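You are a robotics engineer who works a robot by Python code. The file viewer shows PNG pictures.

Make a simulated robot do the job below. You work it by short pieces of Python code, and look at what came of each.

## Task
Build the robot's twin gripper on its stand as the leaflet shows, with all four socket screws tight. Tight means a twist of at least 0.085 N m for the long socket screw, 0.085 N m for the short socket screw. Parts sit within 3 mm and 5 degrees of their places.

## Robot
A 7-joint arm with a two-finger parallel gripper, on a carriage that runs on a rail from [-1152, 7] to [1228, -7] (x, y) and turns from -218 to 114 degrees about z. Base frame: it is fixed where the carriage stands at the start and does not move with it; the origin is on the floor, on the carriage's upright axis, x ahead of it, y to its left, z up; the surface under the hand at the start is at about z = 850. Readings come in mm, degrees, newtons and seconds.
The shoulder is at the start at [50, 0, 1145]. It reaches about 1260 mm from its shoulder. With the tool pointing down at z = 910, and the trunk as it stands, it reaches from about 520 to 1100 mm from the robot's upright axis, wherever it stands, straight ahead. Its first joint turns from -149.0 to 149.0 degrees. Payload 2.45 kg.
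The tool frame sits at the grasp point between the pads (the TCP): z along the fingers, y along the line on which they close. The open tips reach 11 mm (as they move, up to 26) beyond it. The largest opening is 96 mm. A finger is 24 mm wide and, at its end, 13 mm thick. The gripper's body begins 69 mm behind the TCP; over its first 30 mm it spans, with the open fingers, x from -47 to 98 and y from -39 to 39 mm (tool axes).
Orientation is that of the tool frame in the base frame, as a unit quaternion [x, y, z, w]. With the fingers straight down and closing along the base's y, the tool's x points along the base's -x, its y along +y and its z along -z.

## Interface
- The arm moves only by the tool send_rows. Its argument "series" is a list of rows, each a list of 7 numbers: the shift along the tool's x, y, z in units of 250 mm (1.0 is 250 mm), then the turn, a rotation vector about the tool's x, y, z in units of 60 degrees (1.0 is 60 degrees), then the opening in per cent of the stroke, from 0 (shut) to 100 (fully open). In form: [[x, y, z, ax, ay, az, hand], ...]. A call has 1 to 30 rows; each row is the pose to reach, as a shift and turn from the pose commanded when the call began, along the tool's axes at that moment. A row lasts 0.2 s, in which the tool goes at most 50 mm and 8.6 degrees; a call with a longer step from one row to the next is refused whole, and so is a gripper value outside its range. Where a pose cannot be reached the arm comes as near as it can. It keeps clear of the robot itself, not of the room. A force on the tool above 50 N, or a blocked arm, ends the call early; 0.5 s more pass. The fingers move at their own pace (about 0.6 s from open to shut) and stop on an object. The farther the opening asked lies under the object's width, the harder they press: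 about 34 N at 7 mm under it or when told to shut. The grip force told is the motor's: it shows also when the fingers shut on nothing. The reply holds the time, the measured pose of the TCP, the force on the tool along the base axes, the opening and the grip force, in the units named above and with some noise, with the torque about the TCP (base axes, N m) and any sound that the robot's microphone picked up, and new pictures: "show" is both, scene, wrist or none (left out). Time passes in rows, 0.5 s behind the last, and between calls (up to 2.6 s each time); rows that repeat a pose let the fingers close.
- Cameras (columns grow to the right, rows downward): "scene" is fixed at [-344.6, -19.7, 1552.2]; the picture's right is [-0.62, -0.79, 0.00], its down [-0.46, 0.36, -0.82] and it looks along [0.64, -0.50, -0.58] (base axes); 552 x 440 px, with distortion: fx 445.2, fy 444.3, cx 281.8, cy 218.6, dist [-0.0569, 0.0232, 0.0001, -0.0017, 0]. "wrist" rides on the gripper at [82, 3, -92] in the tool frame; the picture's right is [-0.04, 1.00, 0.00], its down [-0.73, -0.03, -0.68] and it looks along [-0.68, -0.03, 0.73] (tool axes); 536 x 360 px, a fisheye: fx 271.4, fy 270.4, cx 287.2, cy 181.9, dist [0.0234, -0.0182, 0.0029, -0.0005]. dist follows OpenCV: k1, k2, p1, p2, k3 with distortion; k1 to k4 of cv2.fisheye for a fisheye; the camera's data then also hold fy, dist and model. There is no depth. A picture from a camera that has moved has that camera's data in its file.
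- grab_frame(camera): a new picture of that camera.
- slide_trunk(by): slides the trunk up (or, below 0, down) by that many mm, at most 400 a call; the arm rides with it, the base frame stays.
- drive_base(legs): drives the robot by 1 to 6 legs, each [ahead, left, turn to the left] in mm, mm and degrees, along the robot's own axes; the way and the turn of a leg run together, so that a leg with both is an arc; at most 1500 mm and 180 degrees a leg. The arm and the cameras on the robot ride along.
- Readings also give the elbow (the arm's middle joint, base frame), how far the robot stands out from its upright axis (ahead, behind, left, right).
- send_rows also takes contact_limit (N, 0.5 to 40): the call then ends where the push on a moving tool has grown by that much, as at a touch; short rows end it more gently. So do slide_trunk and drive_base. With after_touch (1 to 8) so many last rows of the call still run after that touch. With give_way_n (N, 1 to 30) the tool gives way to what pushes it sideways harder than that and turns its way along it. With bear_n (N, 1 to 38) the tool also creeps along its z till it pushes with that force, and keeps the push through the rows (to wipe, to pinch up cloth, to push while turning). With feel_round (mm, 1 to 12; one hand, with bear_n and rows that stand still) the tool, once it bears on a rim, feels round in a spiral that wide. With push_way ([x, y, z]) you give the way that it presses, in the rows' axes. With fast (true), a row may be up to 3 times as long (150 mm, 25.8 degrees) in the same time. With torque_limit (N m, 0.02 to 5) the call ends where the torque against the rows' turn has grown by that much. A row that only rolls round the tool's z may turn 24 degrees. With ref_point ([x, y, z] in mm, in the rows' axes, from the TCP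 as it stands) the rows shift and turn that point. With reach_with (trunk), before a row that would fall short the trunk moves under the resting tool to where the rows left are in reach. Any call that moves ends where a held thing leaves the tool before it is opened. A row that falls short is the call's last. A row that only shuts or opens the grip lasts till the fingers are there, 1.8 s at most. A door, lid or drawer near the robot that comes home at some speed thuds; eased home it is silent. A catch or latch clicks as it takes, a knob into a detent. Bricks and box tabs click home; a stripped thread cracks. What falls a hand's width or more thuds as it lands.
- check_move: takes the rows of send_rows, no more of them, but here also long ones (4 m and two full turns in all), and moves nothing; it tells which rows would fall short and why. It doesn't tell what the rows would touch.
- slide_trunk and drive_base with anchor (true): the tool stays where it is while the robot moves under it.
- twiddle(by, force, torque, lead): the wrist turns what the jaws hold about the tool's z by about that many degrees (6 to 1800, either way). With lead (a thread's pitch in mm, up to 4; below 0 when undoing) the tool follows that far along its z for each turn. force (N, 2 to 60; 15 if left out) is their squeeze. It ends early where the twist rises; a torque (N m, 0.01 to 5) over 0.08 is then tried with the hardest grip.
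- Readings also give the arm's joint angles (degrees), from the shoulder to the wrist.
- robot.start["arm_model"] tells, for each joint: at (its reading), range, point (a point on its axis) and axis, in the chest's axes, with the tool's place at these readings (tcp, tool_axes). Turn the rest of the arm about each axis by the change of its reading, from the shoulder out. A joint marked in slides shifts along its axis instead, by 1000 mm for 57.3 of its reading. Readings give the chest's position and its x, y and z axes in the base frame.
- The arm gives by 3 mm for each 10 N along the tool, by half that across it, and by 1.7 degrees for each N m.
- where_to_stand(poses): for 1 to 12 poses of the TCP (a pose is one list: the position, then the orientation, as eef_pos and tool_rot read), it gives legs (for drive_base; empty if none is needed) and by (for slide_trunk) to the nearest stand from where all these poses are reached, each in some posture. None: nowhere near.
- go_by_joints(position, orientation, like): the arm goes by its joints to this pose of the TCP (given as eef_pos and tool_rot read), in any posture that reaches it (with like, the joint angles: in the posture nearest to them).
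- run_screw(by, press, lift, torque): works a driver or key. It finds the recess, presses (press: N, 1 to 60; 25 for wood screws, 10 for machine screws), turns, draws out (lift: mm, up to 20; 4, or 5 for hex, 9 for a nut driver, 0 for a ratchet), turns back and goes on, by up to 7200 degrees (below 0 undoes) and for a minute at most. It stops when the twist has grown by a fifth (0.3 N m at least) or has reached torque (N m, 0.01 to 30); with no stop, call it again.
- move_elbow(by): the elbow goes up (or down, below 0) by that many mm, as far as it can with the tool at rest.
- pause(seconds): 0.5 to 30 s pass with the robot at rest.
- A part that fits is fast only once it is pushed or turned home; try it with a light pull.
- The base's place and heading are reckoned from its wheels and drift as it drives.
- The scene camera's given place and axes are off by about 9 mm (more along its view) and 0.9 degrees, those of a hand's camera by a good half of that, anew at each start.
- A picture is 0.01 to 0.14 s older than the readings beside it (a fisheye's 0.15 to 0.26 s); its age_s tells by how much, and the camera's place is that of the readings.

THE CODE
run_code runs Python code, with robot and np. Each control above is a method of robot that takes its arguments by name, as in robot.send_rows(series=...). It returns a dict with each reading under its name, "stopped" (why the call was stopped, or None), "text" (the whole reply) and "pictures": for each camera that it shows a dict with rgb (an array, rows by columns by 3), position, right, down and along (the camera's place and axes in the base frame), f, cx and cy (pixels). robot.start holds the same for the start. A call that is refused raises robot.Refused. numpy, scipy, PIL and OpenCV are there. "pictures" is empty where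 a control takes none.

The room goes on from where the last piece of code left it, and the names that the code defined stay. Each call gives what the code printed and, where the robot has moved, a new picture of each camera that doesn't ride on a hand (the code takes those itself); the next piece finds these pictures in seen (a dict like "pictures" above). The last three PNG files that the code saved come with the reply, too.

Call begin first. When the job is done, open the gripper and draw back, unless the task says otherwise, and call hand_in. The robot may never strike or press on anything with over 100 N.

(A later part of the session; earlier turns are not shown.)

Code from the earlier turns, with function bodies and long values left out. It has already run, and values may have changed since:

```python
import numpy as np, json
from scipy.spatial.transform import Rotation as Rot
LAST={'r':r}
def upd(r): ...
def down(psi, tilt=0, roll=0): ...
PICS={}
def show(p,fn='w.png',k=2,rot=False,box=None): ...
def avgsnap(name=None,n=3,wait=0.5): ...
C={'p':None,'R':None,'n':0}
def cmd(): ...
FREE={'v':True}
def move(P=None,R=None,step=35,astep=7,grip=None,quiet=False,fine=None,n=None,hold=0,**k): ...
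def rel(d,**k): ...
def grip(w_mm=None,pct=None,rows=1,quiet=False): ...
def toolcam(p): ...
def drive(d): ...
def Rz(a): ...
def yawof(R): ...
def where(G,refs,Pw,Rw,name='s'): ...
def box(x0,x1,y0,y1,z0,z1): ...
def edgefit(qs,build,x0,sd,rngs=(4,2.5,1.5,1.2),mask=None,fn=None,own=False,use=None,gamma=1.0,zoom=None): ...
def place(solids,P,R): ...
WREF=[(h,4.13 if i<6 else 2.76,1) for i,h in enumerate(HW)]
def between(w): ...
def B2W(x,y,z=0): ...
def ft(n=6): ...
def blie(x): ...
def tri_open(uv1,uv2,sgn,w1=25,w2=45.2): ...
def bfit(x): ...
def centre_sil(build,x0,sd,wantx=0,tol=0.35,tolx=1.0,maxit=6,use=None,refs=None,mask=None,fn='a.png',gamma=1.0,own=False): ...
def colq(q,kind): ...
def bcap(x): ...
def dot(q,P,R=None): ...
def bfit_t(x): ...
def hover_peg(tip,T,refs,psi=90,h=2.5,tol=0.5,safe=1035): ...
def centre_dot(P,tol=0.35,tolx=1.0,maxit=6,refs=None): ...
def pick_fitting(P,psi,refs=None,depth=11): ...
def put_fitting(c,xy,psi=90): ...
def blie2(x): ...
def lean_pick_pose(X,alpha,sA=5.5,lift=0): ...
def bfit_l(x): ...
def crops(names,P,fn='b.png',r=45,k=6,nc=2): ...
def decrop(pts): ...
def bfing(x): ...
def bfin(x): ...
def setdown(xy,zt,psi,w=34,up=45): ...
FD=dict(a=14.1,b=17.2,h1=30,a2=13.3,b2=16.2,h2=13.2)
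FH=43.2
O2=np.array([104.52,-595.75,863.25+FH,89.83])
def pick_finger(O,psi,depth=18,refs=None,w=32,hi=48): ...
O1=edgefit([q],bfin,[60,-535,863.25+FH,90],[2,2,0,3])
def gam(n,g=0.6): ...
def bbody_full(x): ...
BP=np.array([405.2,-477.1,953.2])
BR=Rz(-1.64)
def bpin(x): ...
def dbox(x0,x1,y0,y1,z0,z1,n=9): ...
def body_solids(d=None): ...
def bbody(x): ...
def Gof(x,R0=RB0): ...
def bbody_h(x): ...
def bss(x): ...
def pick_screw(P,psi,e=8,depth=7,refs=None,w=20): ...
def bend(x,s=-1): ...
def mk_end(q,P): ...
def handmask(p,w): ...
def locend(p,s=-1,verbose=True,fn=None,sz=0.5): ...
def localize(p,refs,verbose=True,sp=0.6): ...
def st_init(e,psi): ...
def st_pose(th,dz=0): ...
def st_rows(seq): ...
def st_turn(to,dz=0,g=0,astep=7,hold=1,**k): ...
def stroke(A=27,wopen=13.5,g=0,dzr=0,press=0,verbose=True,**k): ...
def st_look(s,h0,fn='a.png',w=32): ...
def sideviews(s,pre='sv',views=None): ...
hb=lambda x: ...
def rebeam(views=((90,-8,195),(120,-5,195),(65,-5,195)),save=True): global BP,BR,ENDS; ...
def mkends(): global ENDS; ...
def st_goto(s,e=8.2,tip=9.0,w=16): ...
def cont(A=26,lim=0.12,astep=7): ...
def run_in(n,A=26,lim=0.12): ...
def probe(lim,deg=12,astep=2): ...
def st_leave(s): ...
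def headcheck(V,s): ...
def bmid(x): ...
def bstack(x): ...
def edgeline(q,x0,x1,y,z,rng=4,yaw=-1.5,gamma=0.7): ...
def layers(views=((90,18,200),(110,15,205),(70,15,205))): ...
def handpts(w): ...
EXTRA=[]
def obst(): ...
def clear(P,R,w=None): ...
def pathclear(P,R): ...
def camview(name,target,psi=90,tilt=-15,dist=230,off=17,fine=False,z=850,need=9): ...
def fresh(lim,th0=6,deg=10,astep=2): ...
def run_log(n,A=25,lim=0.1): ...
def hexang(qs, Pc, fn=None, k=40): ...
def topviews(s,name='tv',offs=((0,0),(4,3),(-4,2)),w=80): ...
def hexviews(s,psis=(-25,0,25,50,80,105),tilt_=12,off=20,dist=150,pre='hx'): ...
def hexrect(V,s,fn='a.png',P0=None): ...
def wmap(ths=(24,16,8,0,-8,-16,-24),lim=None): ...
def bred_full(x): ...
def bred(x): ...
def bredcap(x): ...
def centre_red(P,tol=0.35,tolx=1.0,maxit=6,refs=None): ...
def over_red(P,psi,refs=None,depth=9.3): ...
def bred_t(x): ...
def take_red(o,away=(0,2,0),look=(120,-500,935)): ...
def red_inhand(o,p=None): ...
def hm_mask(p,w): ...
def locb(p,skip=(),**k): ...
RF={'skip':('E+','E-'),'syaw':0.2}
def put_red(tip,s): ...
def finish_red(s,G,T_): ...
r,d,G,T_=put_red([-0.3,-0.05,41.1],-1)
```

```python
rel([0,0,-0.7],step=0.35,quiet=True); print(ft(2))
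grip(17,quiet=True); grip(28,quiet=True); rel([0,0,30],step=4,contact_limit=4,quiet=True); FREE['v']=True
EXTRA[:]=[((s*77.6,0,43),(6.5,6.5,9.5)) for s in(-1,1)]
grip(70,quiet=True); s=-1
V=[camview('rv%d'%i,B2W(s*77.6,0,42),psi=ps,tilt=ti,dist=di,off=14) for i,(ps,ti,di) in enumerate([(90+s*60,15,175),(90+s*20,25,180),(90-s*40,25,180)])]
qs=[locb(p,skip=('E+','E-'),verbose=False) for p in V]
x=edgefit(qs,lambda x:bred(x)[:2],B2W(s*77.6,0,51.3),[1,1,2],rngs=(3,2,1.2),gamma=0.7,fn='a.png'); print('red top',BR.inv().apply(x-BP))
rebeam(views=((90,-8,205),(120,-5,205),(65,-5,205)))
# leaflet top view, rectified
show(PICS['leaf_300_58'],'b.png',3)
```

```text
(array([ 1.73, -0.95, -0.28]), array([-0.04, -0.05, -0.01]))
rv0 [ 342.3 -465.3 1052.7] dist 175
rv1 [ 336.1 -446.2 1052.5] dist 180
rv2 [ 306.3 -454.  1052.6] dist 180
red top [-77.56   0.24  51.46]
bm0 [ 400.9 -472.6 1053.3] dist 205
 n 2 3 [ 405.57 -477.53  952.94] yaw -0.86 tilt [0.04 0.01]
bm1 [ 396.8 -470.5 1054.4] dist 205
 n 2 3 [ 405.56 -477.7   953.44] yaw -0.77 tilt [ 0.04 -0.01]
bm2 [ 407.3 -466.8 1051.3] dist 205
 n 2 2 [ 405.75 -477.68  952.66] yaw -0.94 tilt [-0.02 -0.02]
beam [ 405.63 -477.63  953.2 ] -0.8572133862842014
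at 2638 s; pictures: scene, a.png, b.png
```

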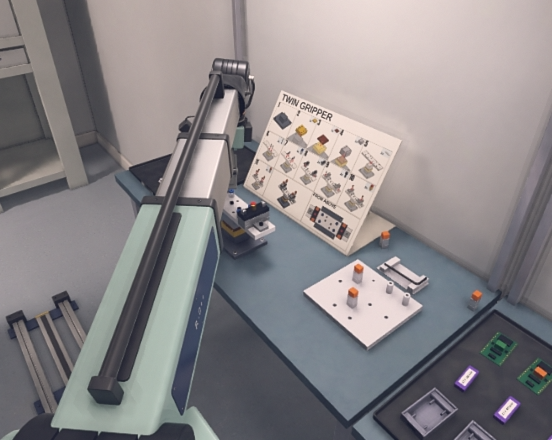

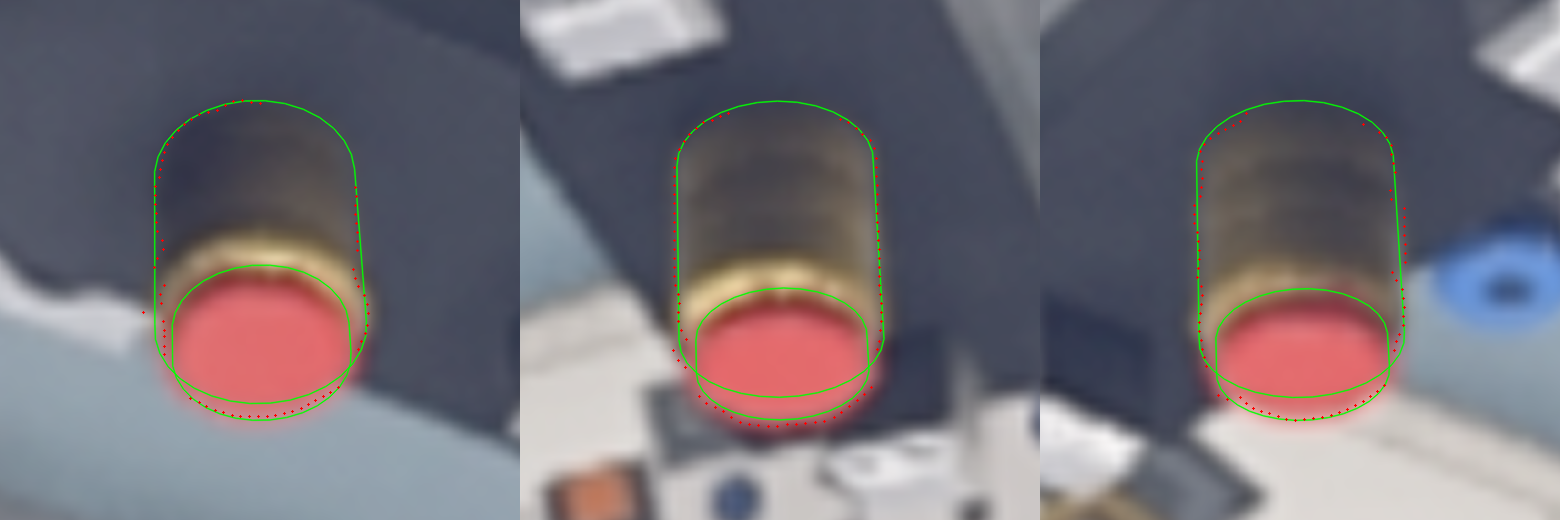

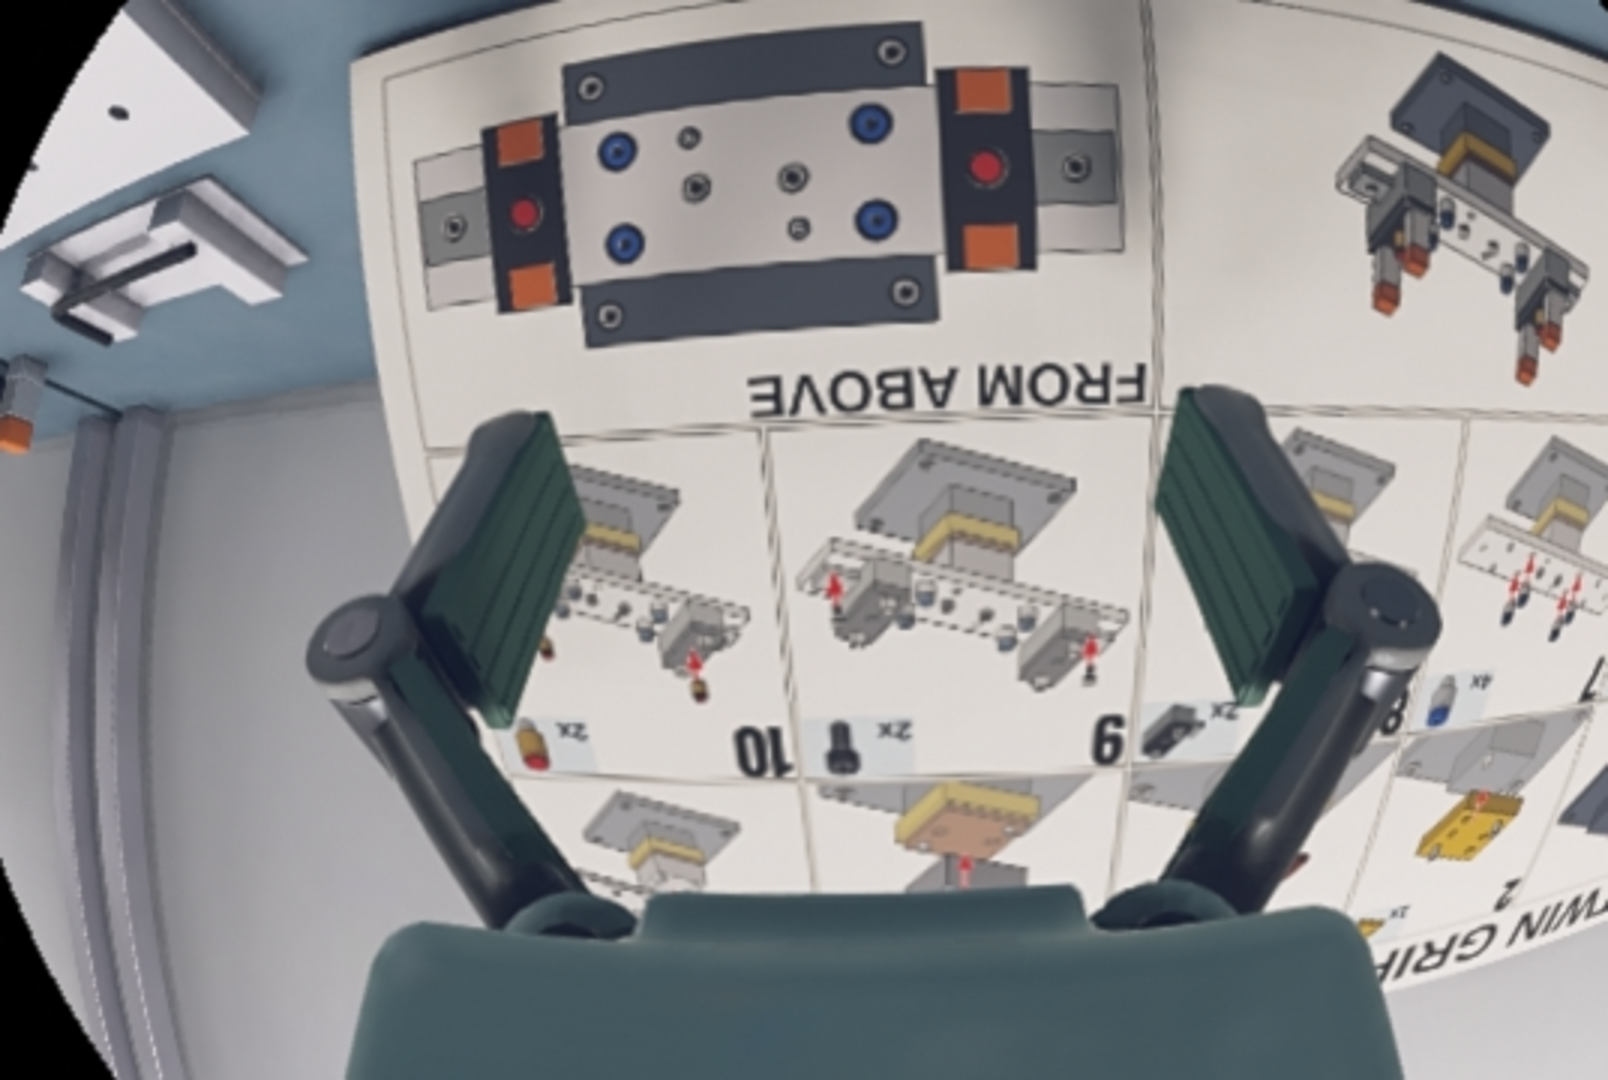

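```python
grip(90,quiet=True)
PV={}
for s in(-1,1):
    PV[s]=[camview('p%+d_%d'%(s,i),B2W(s*70,0,40),psi=ps,tilt=ti,dist=di,off=16) for i,(ps,ti,di) in enumerate([(90,0,160),(90+s*40,0,160),(90+s*85,0,160),(90+s*120,0,160)])]
def bpeg(x): 
    a,b,c,h=x[3:7]
    return place([np.r_[box(-a,a,-b,b,-h,-h),box(-a+c,a-c,-b+c,b-c,0,0)]],x[:3],BR)
for s in(-1,1):
    qs=[locb(p,skip=('E+','E-')) for p in PV[s]]
    for t_ in(-1,1):
        x=edgefit(qs,bpeg,[*B2W(s*77.6,t_*26.1,44.8),5.1,3.8,1.2,1.4],[1,1,1,0.5,0.5,0.2,0.2],rngs=(2.5,1.5,1.2),fn='a.png' if t_<0 else 'b.png'); print(s,t_,BR.inv().apply(x[:3]-BP),x[3:])
```

```text
p-1_0 [ 332.2 -484.1 1045.9] dist 160
p-1_1 [ 327.6 -482.2 1043.1] dist 160
p-1_2 [ 325.6 -476.  1044.2] dist 160
p-1_3 [ 328.6 -469.5 1045. ] dist 160
p+1_0 [ 471.1 -487.4 1042.7] dist 160
p+1_1 [ 479.5 -486.8 1042.5] dist 160
p+1_2 [ 486.1 -481.2 1044.6] dist 160
p+1_3 [ 485.2 -478.4 1043.3] dist 160
 locb ['D1', 'D2', 'b-1+1', 'b+1-1', 'b+1+1'] corr [-0.45 -0.31 -0.5 ] [ 0.01 -0.02  0.  ] px 0.09
 locb ['D1', 'D2', 'b-1-1', 'b-1+1'] corr [-0.04 -0.    0.51] [-0.   -0.03 -0.09] px 0.09
 locb ['b-1-1', 'b-1+1'] corr [-0.03  0.96  0.01] [-0.   -0.   -0.02] px 0.02
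 locb ['D1', 'b-1-1', 'b-1+1'] corr [0.59 0.67 0.14] [ 0.02 -0.    0.1 ] px 0.06
-1 -1 [-77.77 -26.01  44.16] [5.08 3.95 1.2  1.42]
-1 1 [-77.61  26.21  44.57] [5.12 4.08 1.2  1.41]
 locb ['D1', 'D2', 'b-1-1', 'b-1+1', 'b+1+1'] corr [0.12 0.45 0.85] [-0.02  0.04  0.09] px 0.21
 locb ['D2', 'b-1-1', 'b+1-1', 'b+1+1'] corr [-0.27 -0.4   0.84] [0.   0.01 0.07] px 0.12
 locb ['b+1-1', 'b+1+1'] corr [-0.01 -0.64  0.2 ] [ 0.   -0.   -0.02] px 0.02
 locb ['b+1-1', 'b+1+1'] corr [-0.02 -0.15 -0.22] [-0.    0.   -0.03] px 0.02
1 -1 [ 77.37 -25.94  44.57] [5.02 4.1  1.2  1.41]
1 1 [77.85 26.12 44.38] [5.11 4.07 1.2  1.42]
at 2659 s; pictures: scene, a.png, b.png
```

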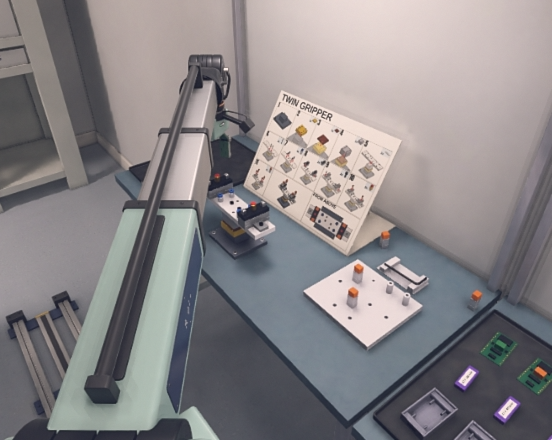

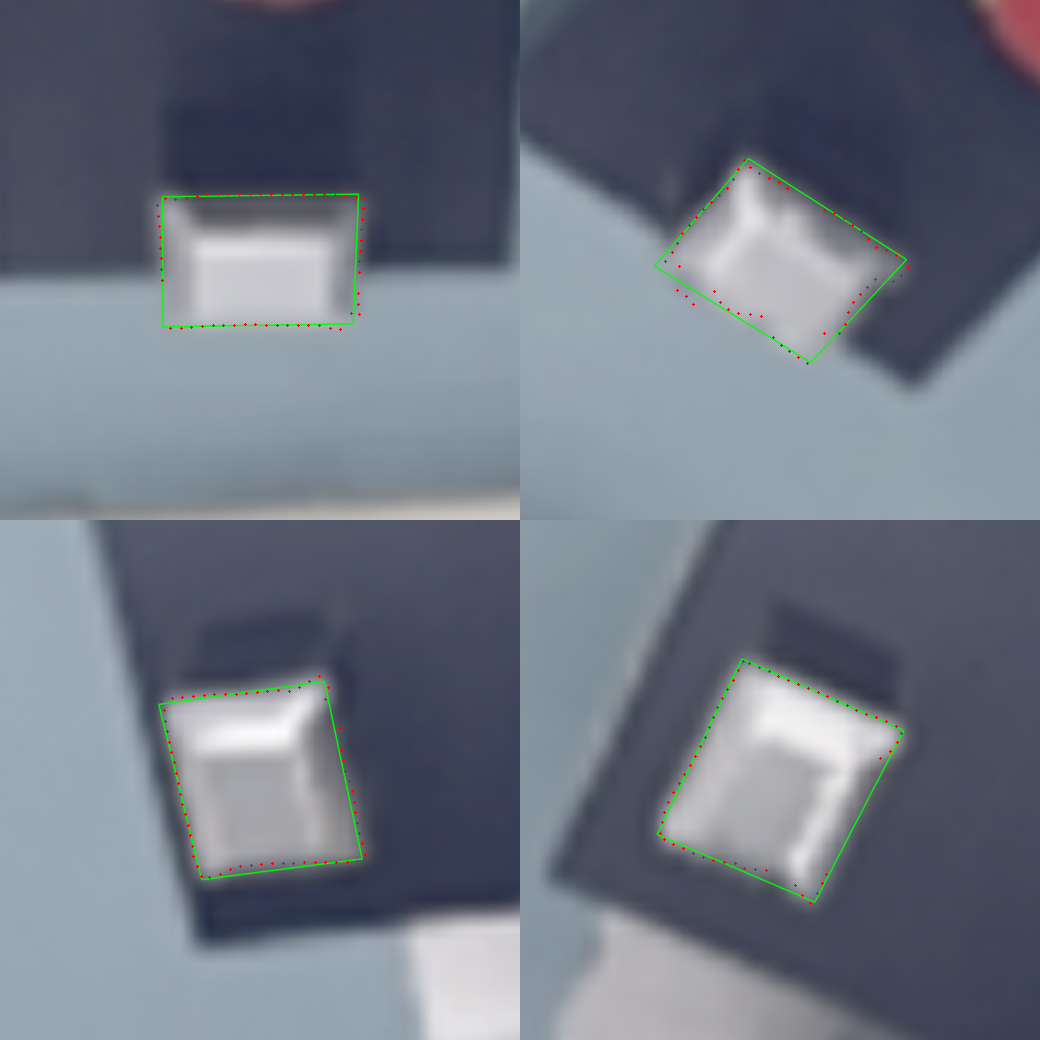

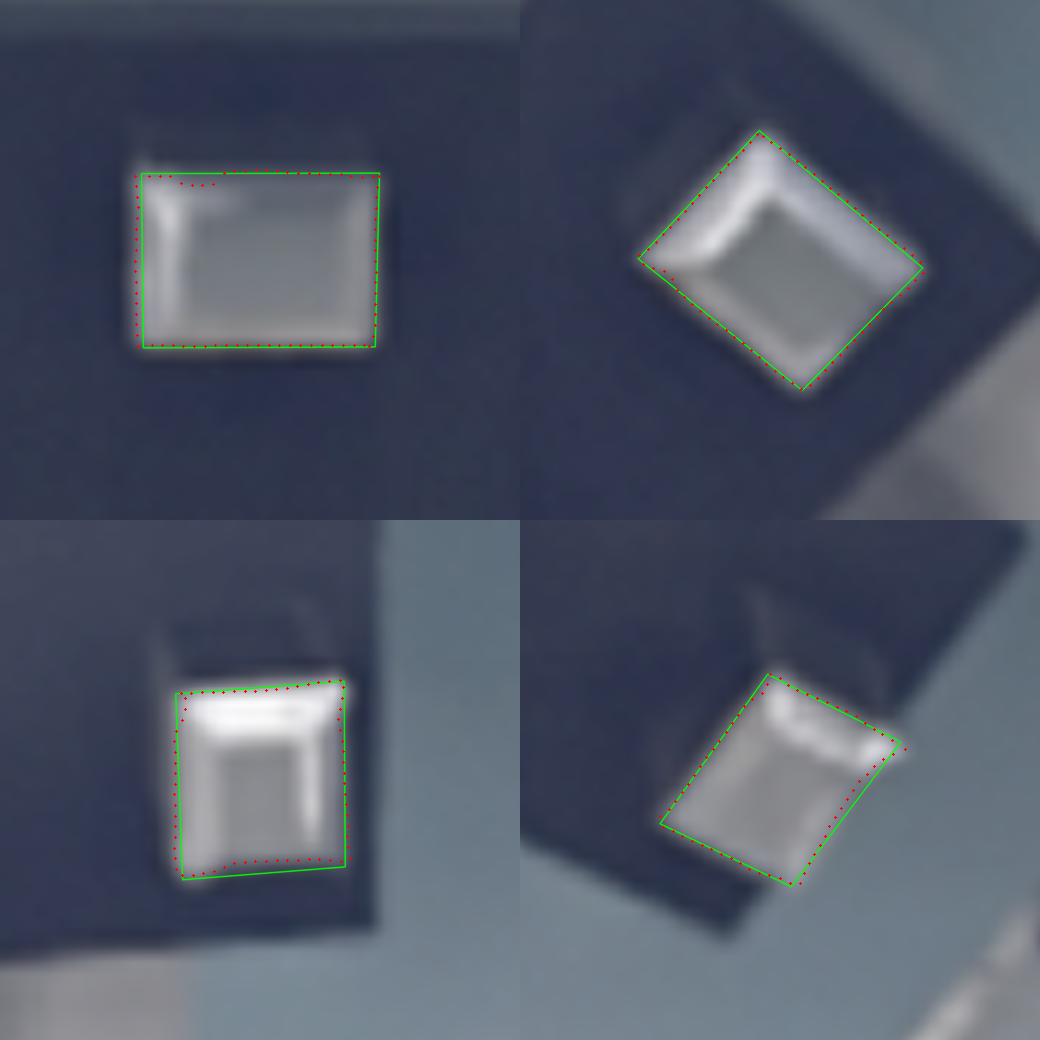

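```python
PEG={(-1,-1):(-77.72,-26.05),(-1,1):(-77.62,26.12),(1,-1):(77.45,-26.0),(1,1):(77.78,26.1)}
RF0=down(90).inv()*Rz(90)   # finger (local x = narrow side) in tool
def fin_solids():
    d=FD; return [dbox(-d['a']/2,d['a']/2,-d['b']/2,d['b']/2,0,d['h1'],4),dbox(-d['a2']/2,d['a2']/2,-d['b2']/2,d['b2']/2,d['h1'],FH,4)]
def bfin_h(x): return place(fin_solids(),*Gof(x,RF0))
def fin_inhand(o,name='h'):
    p=avgsnap(name,n=4); show(p,'b.png',5,box=(170,30,410,200)); qh=toolcam(p)
    x=edgefit([qh],bfin_h,[o[0],0,o[2]+FH,0,0,0],[1.5,0.3,0.25,0.3,1.0,0.3],mask=between(LAST['r']['grip_width']),gamma=0.8,fn='a.png',rngs=(2.5,1.5,1.2)); print('in hand',x); return x
move([*C['p'][:2],1090],down(90),quiet=True); move([200,-500,1090],quiet=True); r=drive(-100)
move([O1[0],O1[1],1000],down(90),quiet=True)
o=pick_finger(O1,89.9,depth=18,refs=WREF)
rel([0,0,10],step=5,quiet=True)
xf=fin_inhand(o)
```

```text
t=2666.5 pos [98.2, -499.4, 1089.9] yaw 90.3 z [0.003, -0.003, -1.0] F [0.1, 0.4, 0.0] T [-0.02, 0.01, 0.01] w 89.0 g 0.1  
[-281.2, 1.4, 0.7] [-281.7, 2.6, 1155.6]
 part [  61.12 -533.59  906.45   90.23] in tool [ 0.54 -0.13 33.21]
 part [  60.91 -533.57  906.45   90.18] in tool [ 0.58 -0.25  8.28]
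t=2677.2 pos [59.5, -533.9, 915.4] yaw 89.7 z [-0.0, -0.003, -1.0] F [0.33, 0.32, 0.2] T [0.01, 0.01, 0.0] w 17.2 g 33.8  
t=2679.1 pos [60.5, -534.2, 925.3] yaw 89.7 z [-0.0, -0.003, -1.0] F [-0.3, 0.4, 0.1] T [0.0, 0.05, 0.01] w 17.2 g 34.2  
in hand [ 0.07  0.21 51.55 -0.2  -0.85  0.34]
at 2680 s; pictures: scene, b.png, a.png
```

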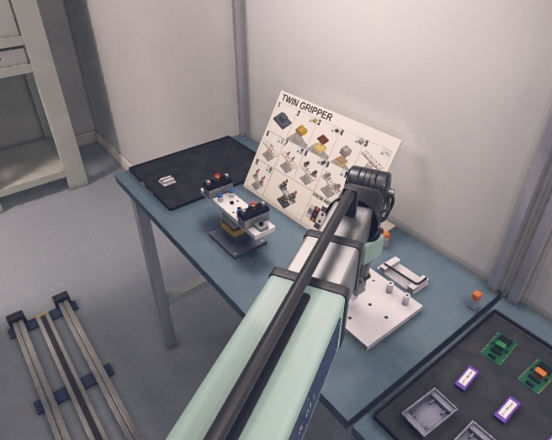

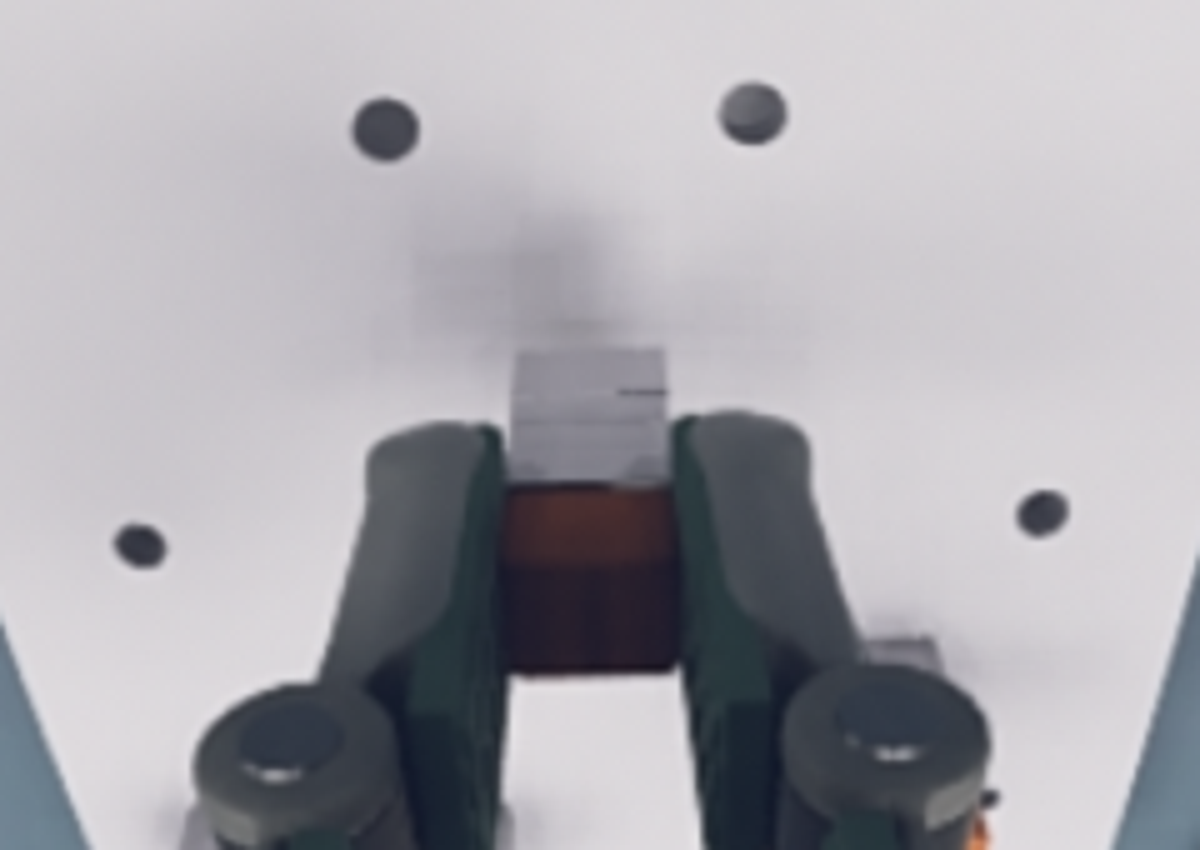

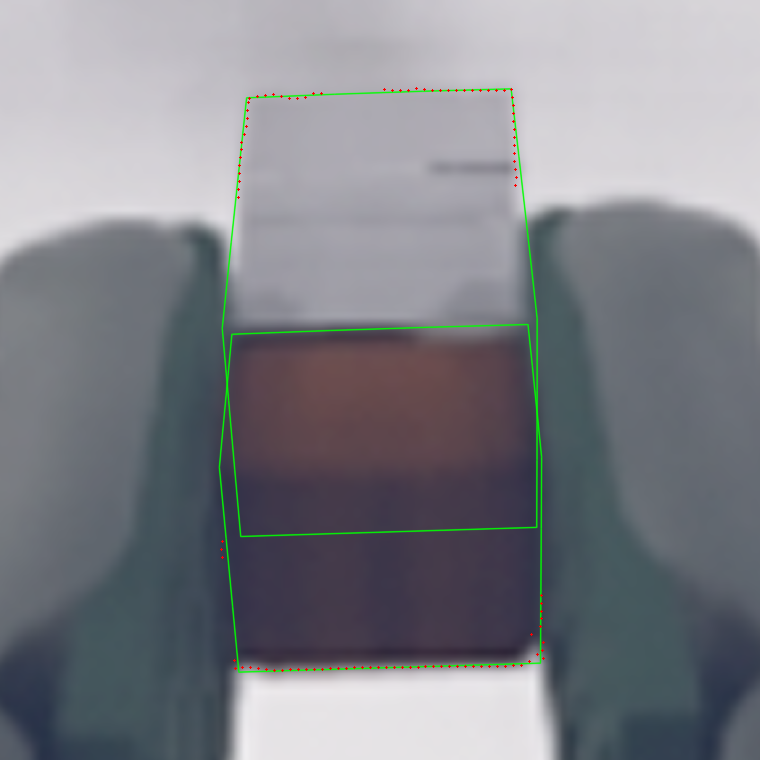

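```python
_pause0=robot.pause
HEARD=[]
_upd0=upd
def upd(r):
    if isinstance(r,dict) and 'heard' in r.get('text',''):
        l=[x for x in r['text'].split('\n') if 'heard' in x]; HEARD.append((r['time'],l)); print('>>',r['time'],l)
    return _upd0(r)
def put_fin(bot,key):
    T_=B2W(*PEG[key],33.2)
    G,q,e=hover_peg(bot,T_,RF,psi=90+yawof(BR),h=13.5,tol=0.4,safe=1105)
    assert np.linalg.norm(e[:2])<0.7
    FREE['v']=False; r=rel([0,0,-14.5],step=0.8,contact_limit=4); d=where(G,RF,T_,Rot.identity()); show(PICS['s'],'a.png',5,box=(170,30,410,200))
    return r,d,G,T_
move([*C['p'][:2],1105],quiet=True); move([220,-500,1105],quiet=True); r=drive(100)
r,d,G,T_=put_fin([0.25,0.1,51.5],(-1,-1))
```

```text
t=2684.9 pos [316.4, -502.2, 1103.5] yaw 89.7 z [-0.0, -0.003, -1.0] F [0.1, 0.3, -0.5] T [-0.01, 0.03, 0.02] w 17.2 g 34.3  
[-186.5, -0.4, 0.5] [-182.9, 1.1, 1155.1]
t=2690.2 pos [327.4, -502.1, 1050.8] yaw 89.2 z [-0.0, -0.003, -1.0] F [0.0, -0.2, 0.3] T [0.04, -0.02, 0.02] w 17.2 g 33.2  
 err [-0.13 -0.58  0.47] [ 0.12  0.03 -0.08] n 6
 err [0.51 0.28 0.52] [ 0.12  0.02 -0.07] n 6
 err [-0.53  0.12  0.63] [ 0.13  0.04 -0.07] n 6
 err [-0.53  0.09  0.58] [ 0.13  0.03 -0.08] n 6
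 err [0.87 0.35 0.67] [ 0.06  0.02 -0.07] n 6
 err [-0.51  0.15 -0.36] [ 0.15  0.05 -0.08] n 6
 err [-0.5   0.16 -0.33] [ 0.14  0.03 -0.08] n 6
>> 2700.6 ['heard: snap']
!! ['heard: snap']
t=2700.6 pos [326.2, -502.3, 1038.4] yaw 89.2 z [-0.003, -0.003, -1.0] F [1.5, -0.3, 2.4] T [0.03, 0.05, -0.01] w 17.2 g 34.1  ['heard: snap']
 locb ['D1', 'D2', 'b-1-1', 'b-1+1', 'b+1-1', 'b+1+1'] corr [0.65 0.23 0.64] [-0.01 -0.04  0.02] px 0.18
 part-target [0.11 0.41 0.61] rot [-0.11  0.11  0.07] F [0.11, 0.57, 1.98] T [0.03, 0.03, -0.05]
at 2701 s; pictures: scene, a.png
```

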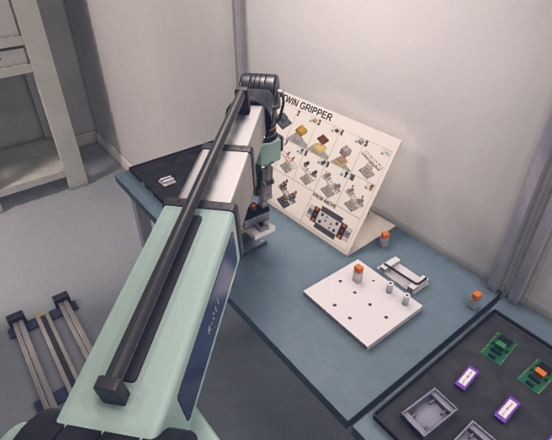

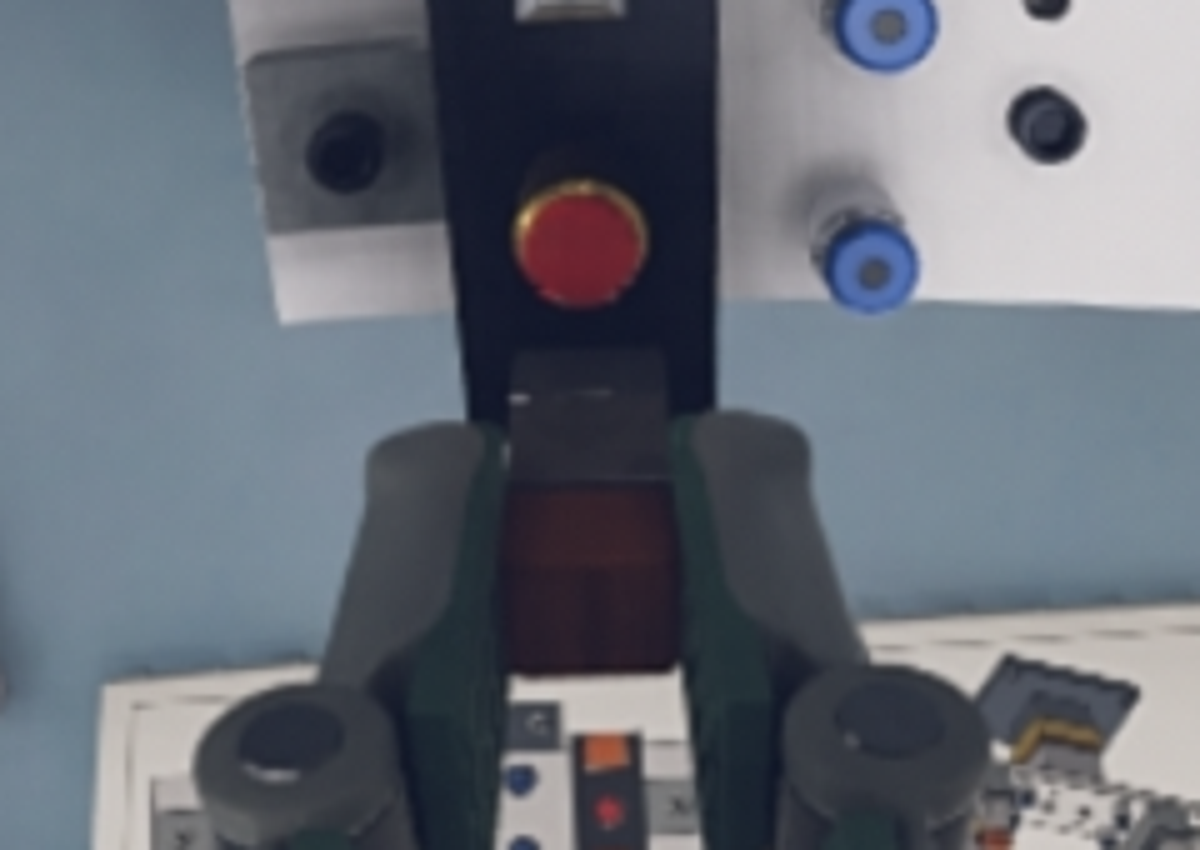

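```python
def finish_fin(key,G,T_):
    FREE['v']=False
    for i in range(3):
        F,T=ft(2); print(LAST['r']['eef_pos'],F)
        if F[2]>3.0: break
        r=rel([0,0,-0.5],step=0.25,quiet=True)
    where(G,RF,T_,Rot.identity()); rel([0,0,0.9],step=0.45,quiet=True)
    grip(22,quiet=True); grip(34,quiet=True); r=rel([0,0,38],step=4,contact_limit=4,quiet=True); assert not r['stopped']; FREE['v']=True
    EXTRA.append(((*PEG[key],55),(9,7.5,22)))
    p=avgsnap('f'); q=locb(p,**RF)
    x=edgefit([q],bfin,[*B2W(*PEG[key],33.2+FH),yawof(BR)+90],[0.5,0.3,1,1],gamma=0.7,fn='c.png',rngs=(2.5,1.5,1.2)); print('finger',BR.inv().apply(x[:3]-BP),x[3]-yawof(BR)-90)
finish_fin((-1,-1),G,T_)
move([*C['p'][:2],1105],quiet=True); move([O2[0],O2[1],1105],quiet=True); move([O2[0],O2[1],1000],down(90),quiet=True)
o=pick_finger(O2,89.9,depth=18,refs=WREF)
rel([0,20,10],step=5,quiet=True)
xf=fin_inhand(o)
```

```text
[326.2, -502.4, 1038.4] [0.11 0.15 2.37]
[326.1, -502.4, 1038.4] [0.55 0.18 2.85]
[326.1, -502.4, 1038.4] [ 0.38 -0.05  2.86]
 locb ['D1', 'D2', 'b-1-1', 'b-1+1', 'b+1-1', 'b+1+1'] corr [0.85 0.   0.53] [-0.01  0.03 -0.03] px 0.09
 part-target [0.13 0.27 0.17] rot [-0.14  0.02  0.09] F [0.14, -0.05, 5.0] T [0.01, 0.0, -0.01]
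 locb ['D1', 'D2', 'b-1-1', 'b-1+1', 'b+1-1', 'b+1+1'] corr [0.85 0.96 0.01] [-0.01 -0.05 -0.02] px 0.20
finger [-77.64 -25.79  76.48] -0.15356242782769414
 part [ 104.52 -595.78  906.45   89.87] in tool [-0.55  0.18 31.86]
 part [ 104.6  -595.58  906.45   90.82] in tool [ 1.19 -1.15  9.76]
 part [ 104.56 -595.62  906.45   90.66] in tool [-0.18  0.47  8.72]
 part [ 104.56 -595.64  906.45   90.66] in tool [-0.19  0.45  8.73]
t=2726.4 pos [104.3, -594.2, 916.3] yaw 89.8 z [0.004, -0.001, -1.0] F [-0.17, 0.02, 0.13] T [0.01, -0.02, 0.01] w 17.0 g 33.8  
t=2728.3 pos [103.3, -596.0, 927.2] yaw 89.8 z [0.004, -0.001, -1.0] F [-0.3, 0.7, -0.8] T [-0.01, 0.0, -0.02] w 17.0 g 34.1  
in hand [-0.96 -0.06 51.95  0.2  -0.63 -0.08]
at 2730 s; pictures: scene, c.png, b.png, a.png
```

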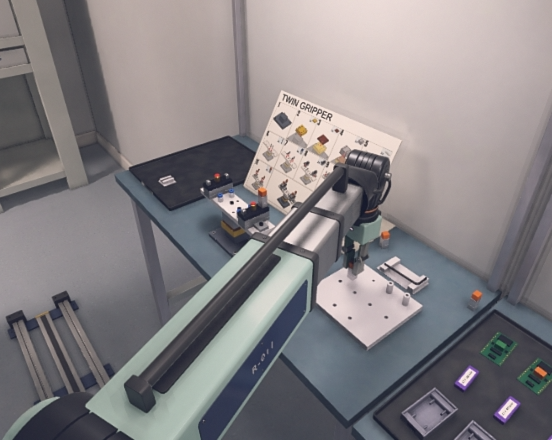

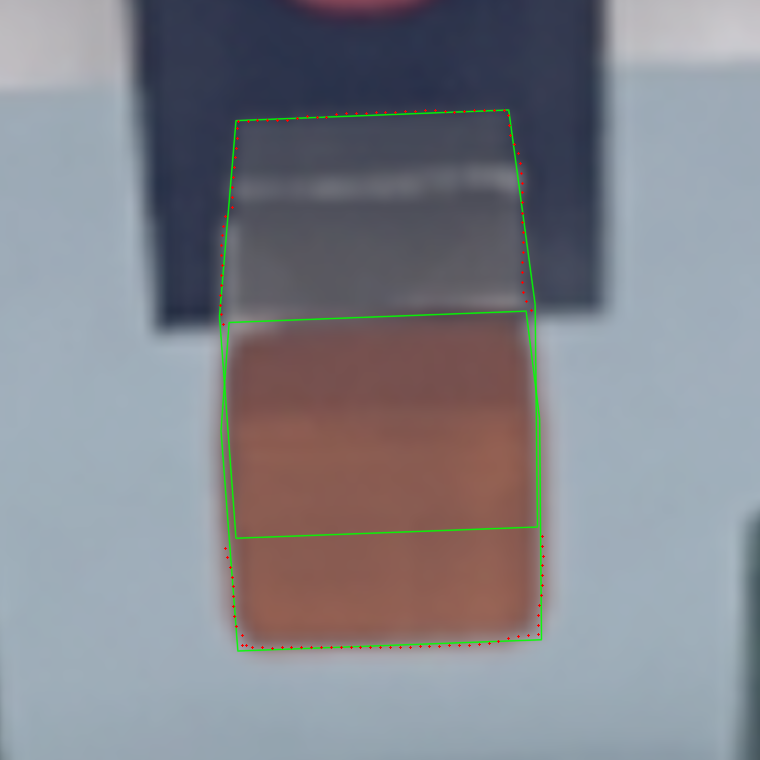

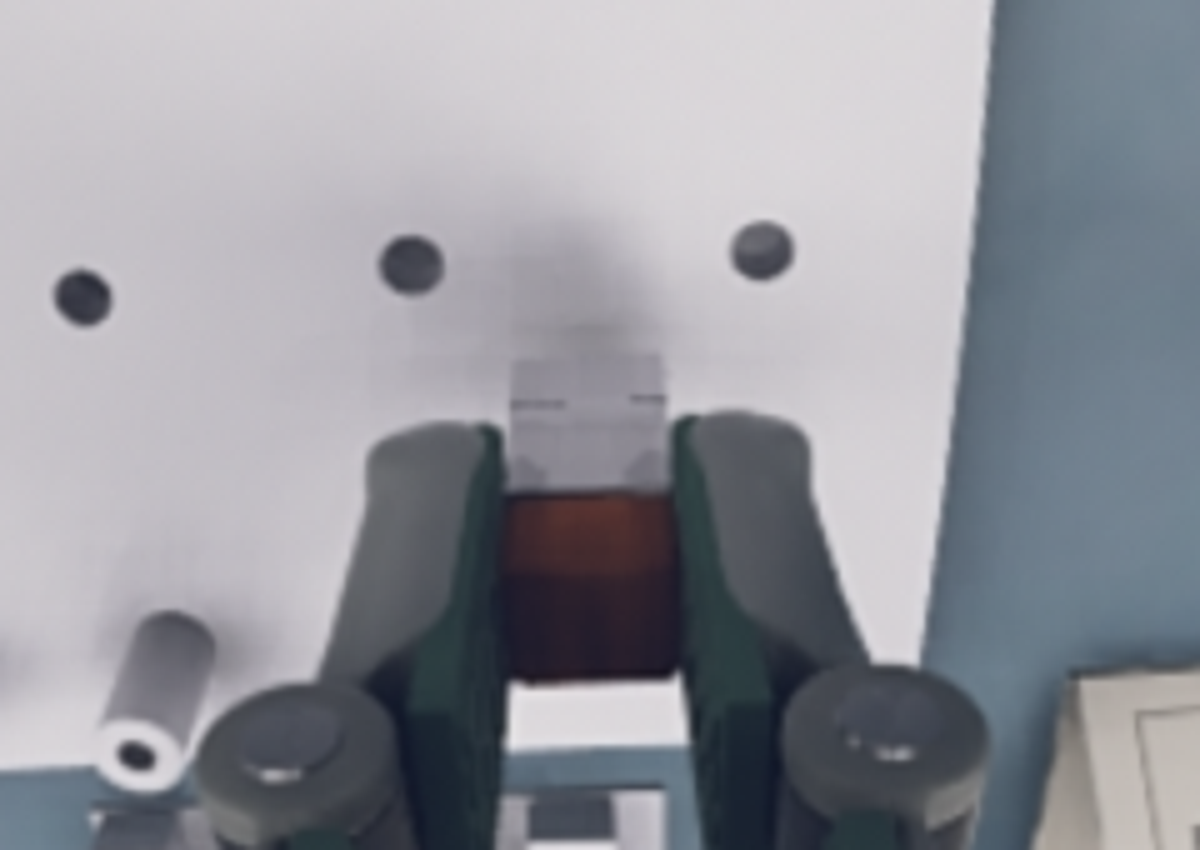

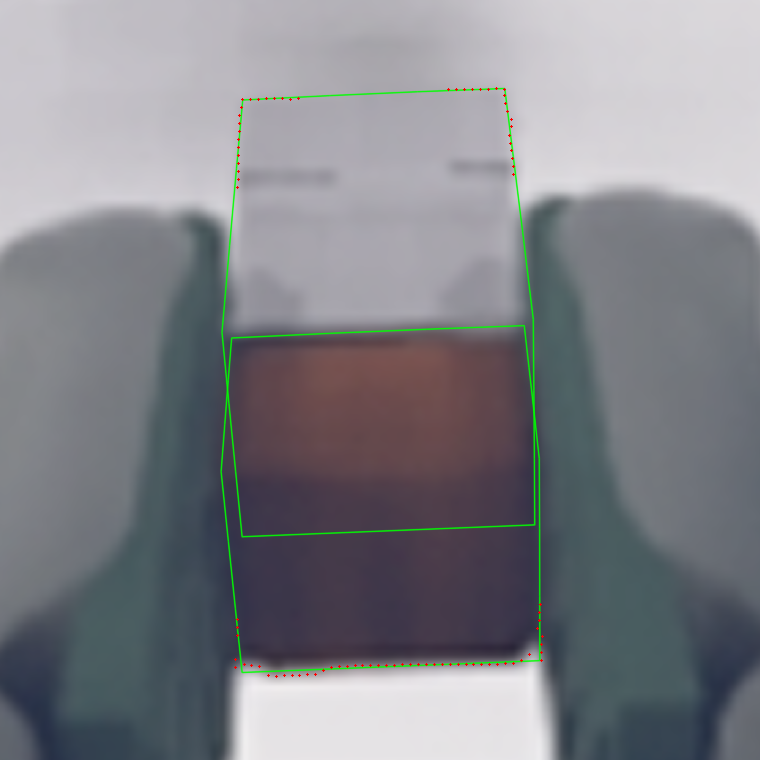

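```python
move([*C['p'][:2],1110],quiet=True); move([330,-510,1110],quiet=True); r=drive(130)
r,d,G,T_=put_fin([-0.85,-0.05,51.95],(1,-1))
```

```text
t=2735.1 pos [460.5, -509.8, 1110.5] yaw 89.8 z [0.004, 0.001, -1.0] F [0.2, -0.1, 0.3] T [-0.01, 0.02, 0.01] w 17.0 g 33.8  
[-50.4, 4.8, 0.8] [-54.0, -0.8, 1154.7]
t=2738.9 pos [483.0, -502.3, 1052.0] yaw 89.2 z [0.001, 0.001, -1.0] F [0.2, -1.1, 0.0] T [0.03, 0.02, -0.01] w 17.0 g 33.8  
 err [-0.85 -0.84 -0.02] [ 0.02  0.1  -0.19] n 6
 err [-0.2   0.02 -0.97] [-0.04  0.1  -0.16] n 6
>> 2744.5 ['heard: snap']
!! ['heard: snap']
t=2744.5 pos [482.3, -503.7, 1039.2] yaw 89.2 z [0.0, 0.0, -1.0] F [-0.8, -0.2, 0.4] T [0.04, 0.07, -0.02] w 17.0 g 33.7  ['heard: snap']
 locb ['D1', 'D2', 'b-1-1', 'b-1+1', 'b+1-1', 'b+1+1'] corr [-0.22  0.04  0.19] [0.   0.03 0.08] px 0.14
 part-target [0.07 0.25 0.75] rot [-0.01  0.    0.2 ] F [-0.41, 0.56, 1.22] T [0.01, 0.04, -0.04]
at 2745 s; pictures: scene, a.png
```

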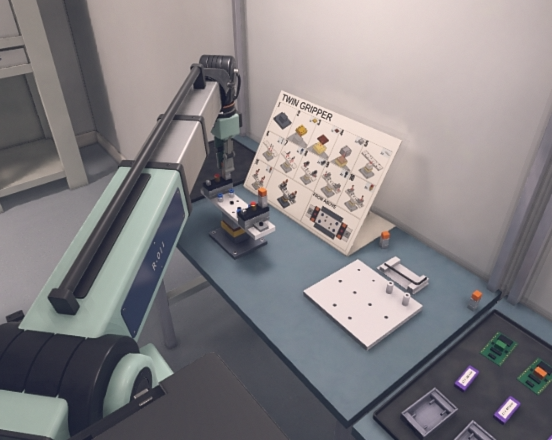

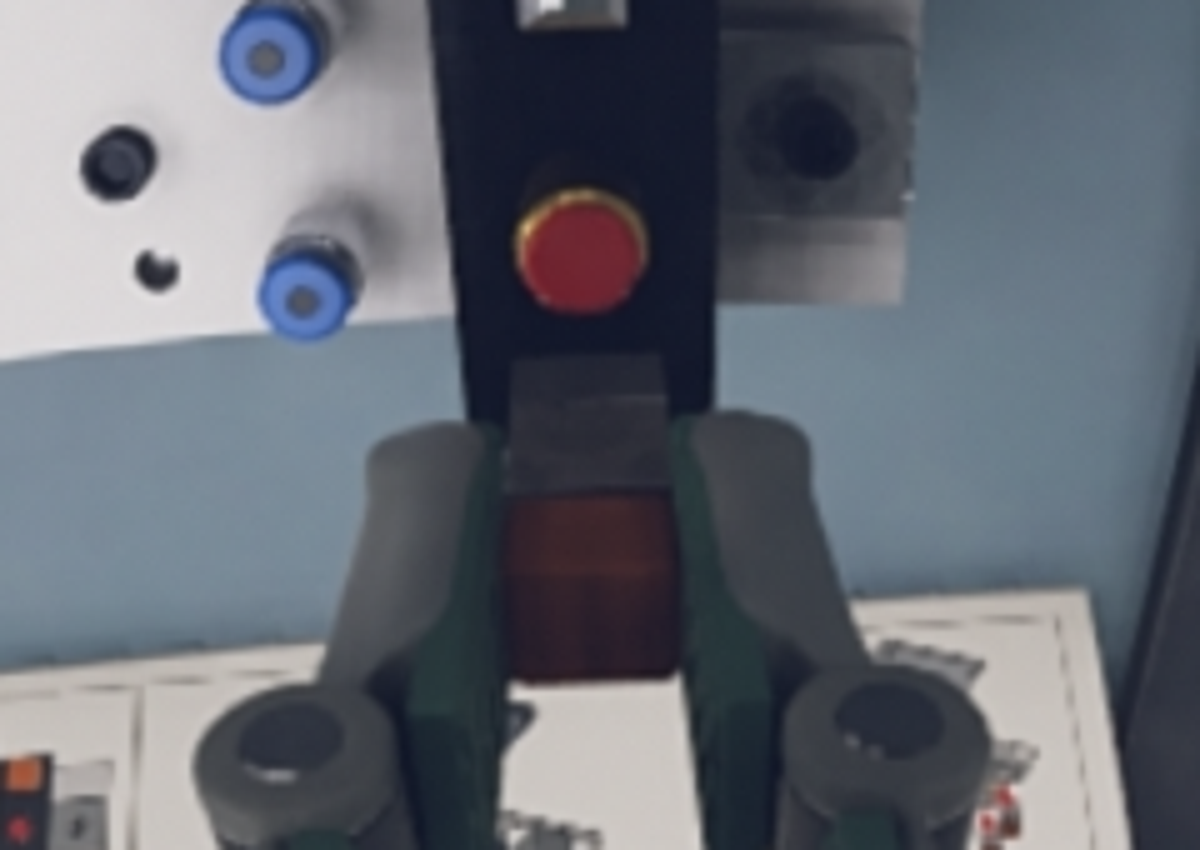

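```python
finish_fin((1,-1),G,T_)
move([*C['p'][:2],1110],quiet=True); move([220,-520,1110],quiet=True); r=drive(-150)
move([40,-620,1060],down(90),quiet=True,grip=100*70/96)
p=camview('bk0',(30,-745,870),psi=90,tilt=15,dist=260,off=10); show(p,'b.png',3)
```

```text
[482.3, -503.8, 1039.2] [-0.46  0.51  1.35]
[482.6, -504.0, 1039.1] [-1.34  1.44  2.16]
[482.7, -504.9, 1039.3] [-0.07  1.83  2.91]
 locb ['D1', 'D2', 'b-1-1', 'b-1+1', 'b+1-1', 'b+1+1'] corr [-0.64  1.07 -0.48] [-0.02  0.02  0.28] px 0.16
 part-target [0.07 0.11 0.63] rot [-0.01  0.04  0.28] F [-0.12, 0.7, 4.75] T [0.0, 0.04, -0.06]
 locb ['D1', 'D2', 'b-1-1', 'b-1+1', 'b+1-1', 'b+1+1'] corr [ 0.16 -0.55  0.12] [-0.02  0.    0.28] px 0.14
finger [ 77.52 -25.82  77.09] 0.07699237316106178
t=2760.0 pos [68.3, -519.5, 1109.7] yaw 89.1 z [0.001, 0.001, -1.0] F [0.8, 0.0, -0.1] T [0.02, -0.03, 0.0] w 33.9 g 0.0  
[-207.7, 3.0, 0.4] [-205.0, 1.4, 1155.0]
bk0 [  28.9 -654.3  975.7] dist 260
at 2764 s; pictures: scene, c.png, b.png
```

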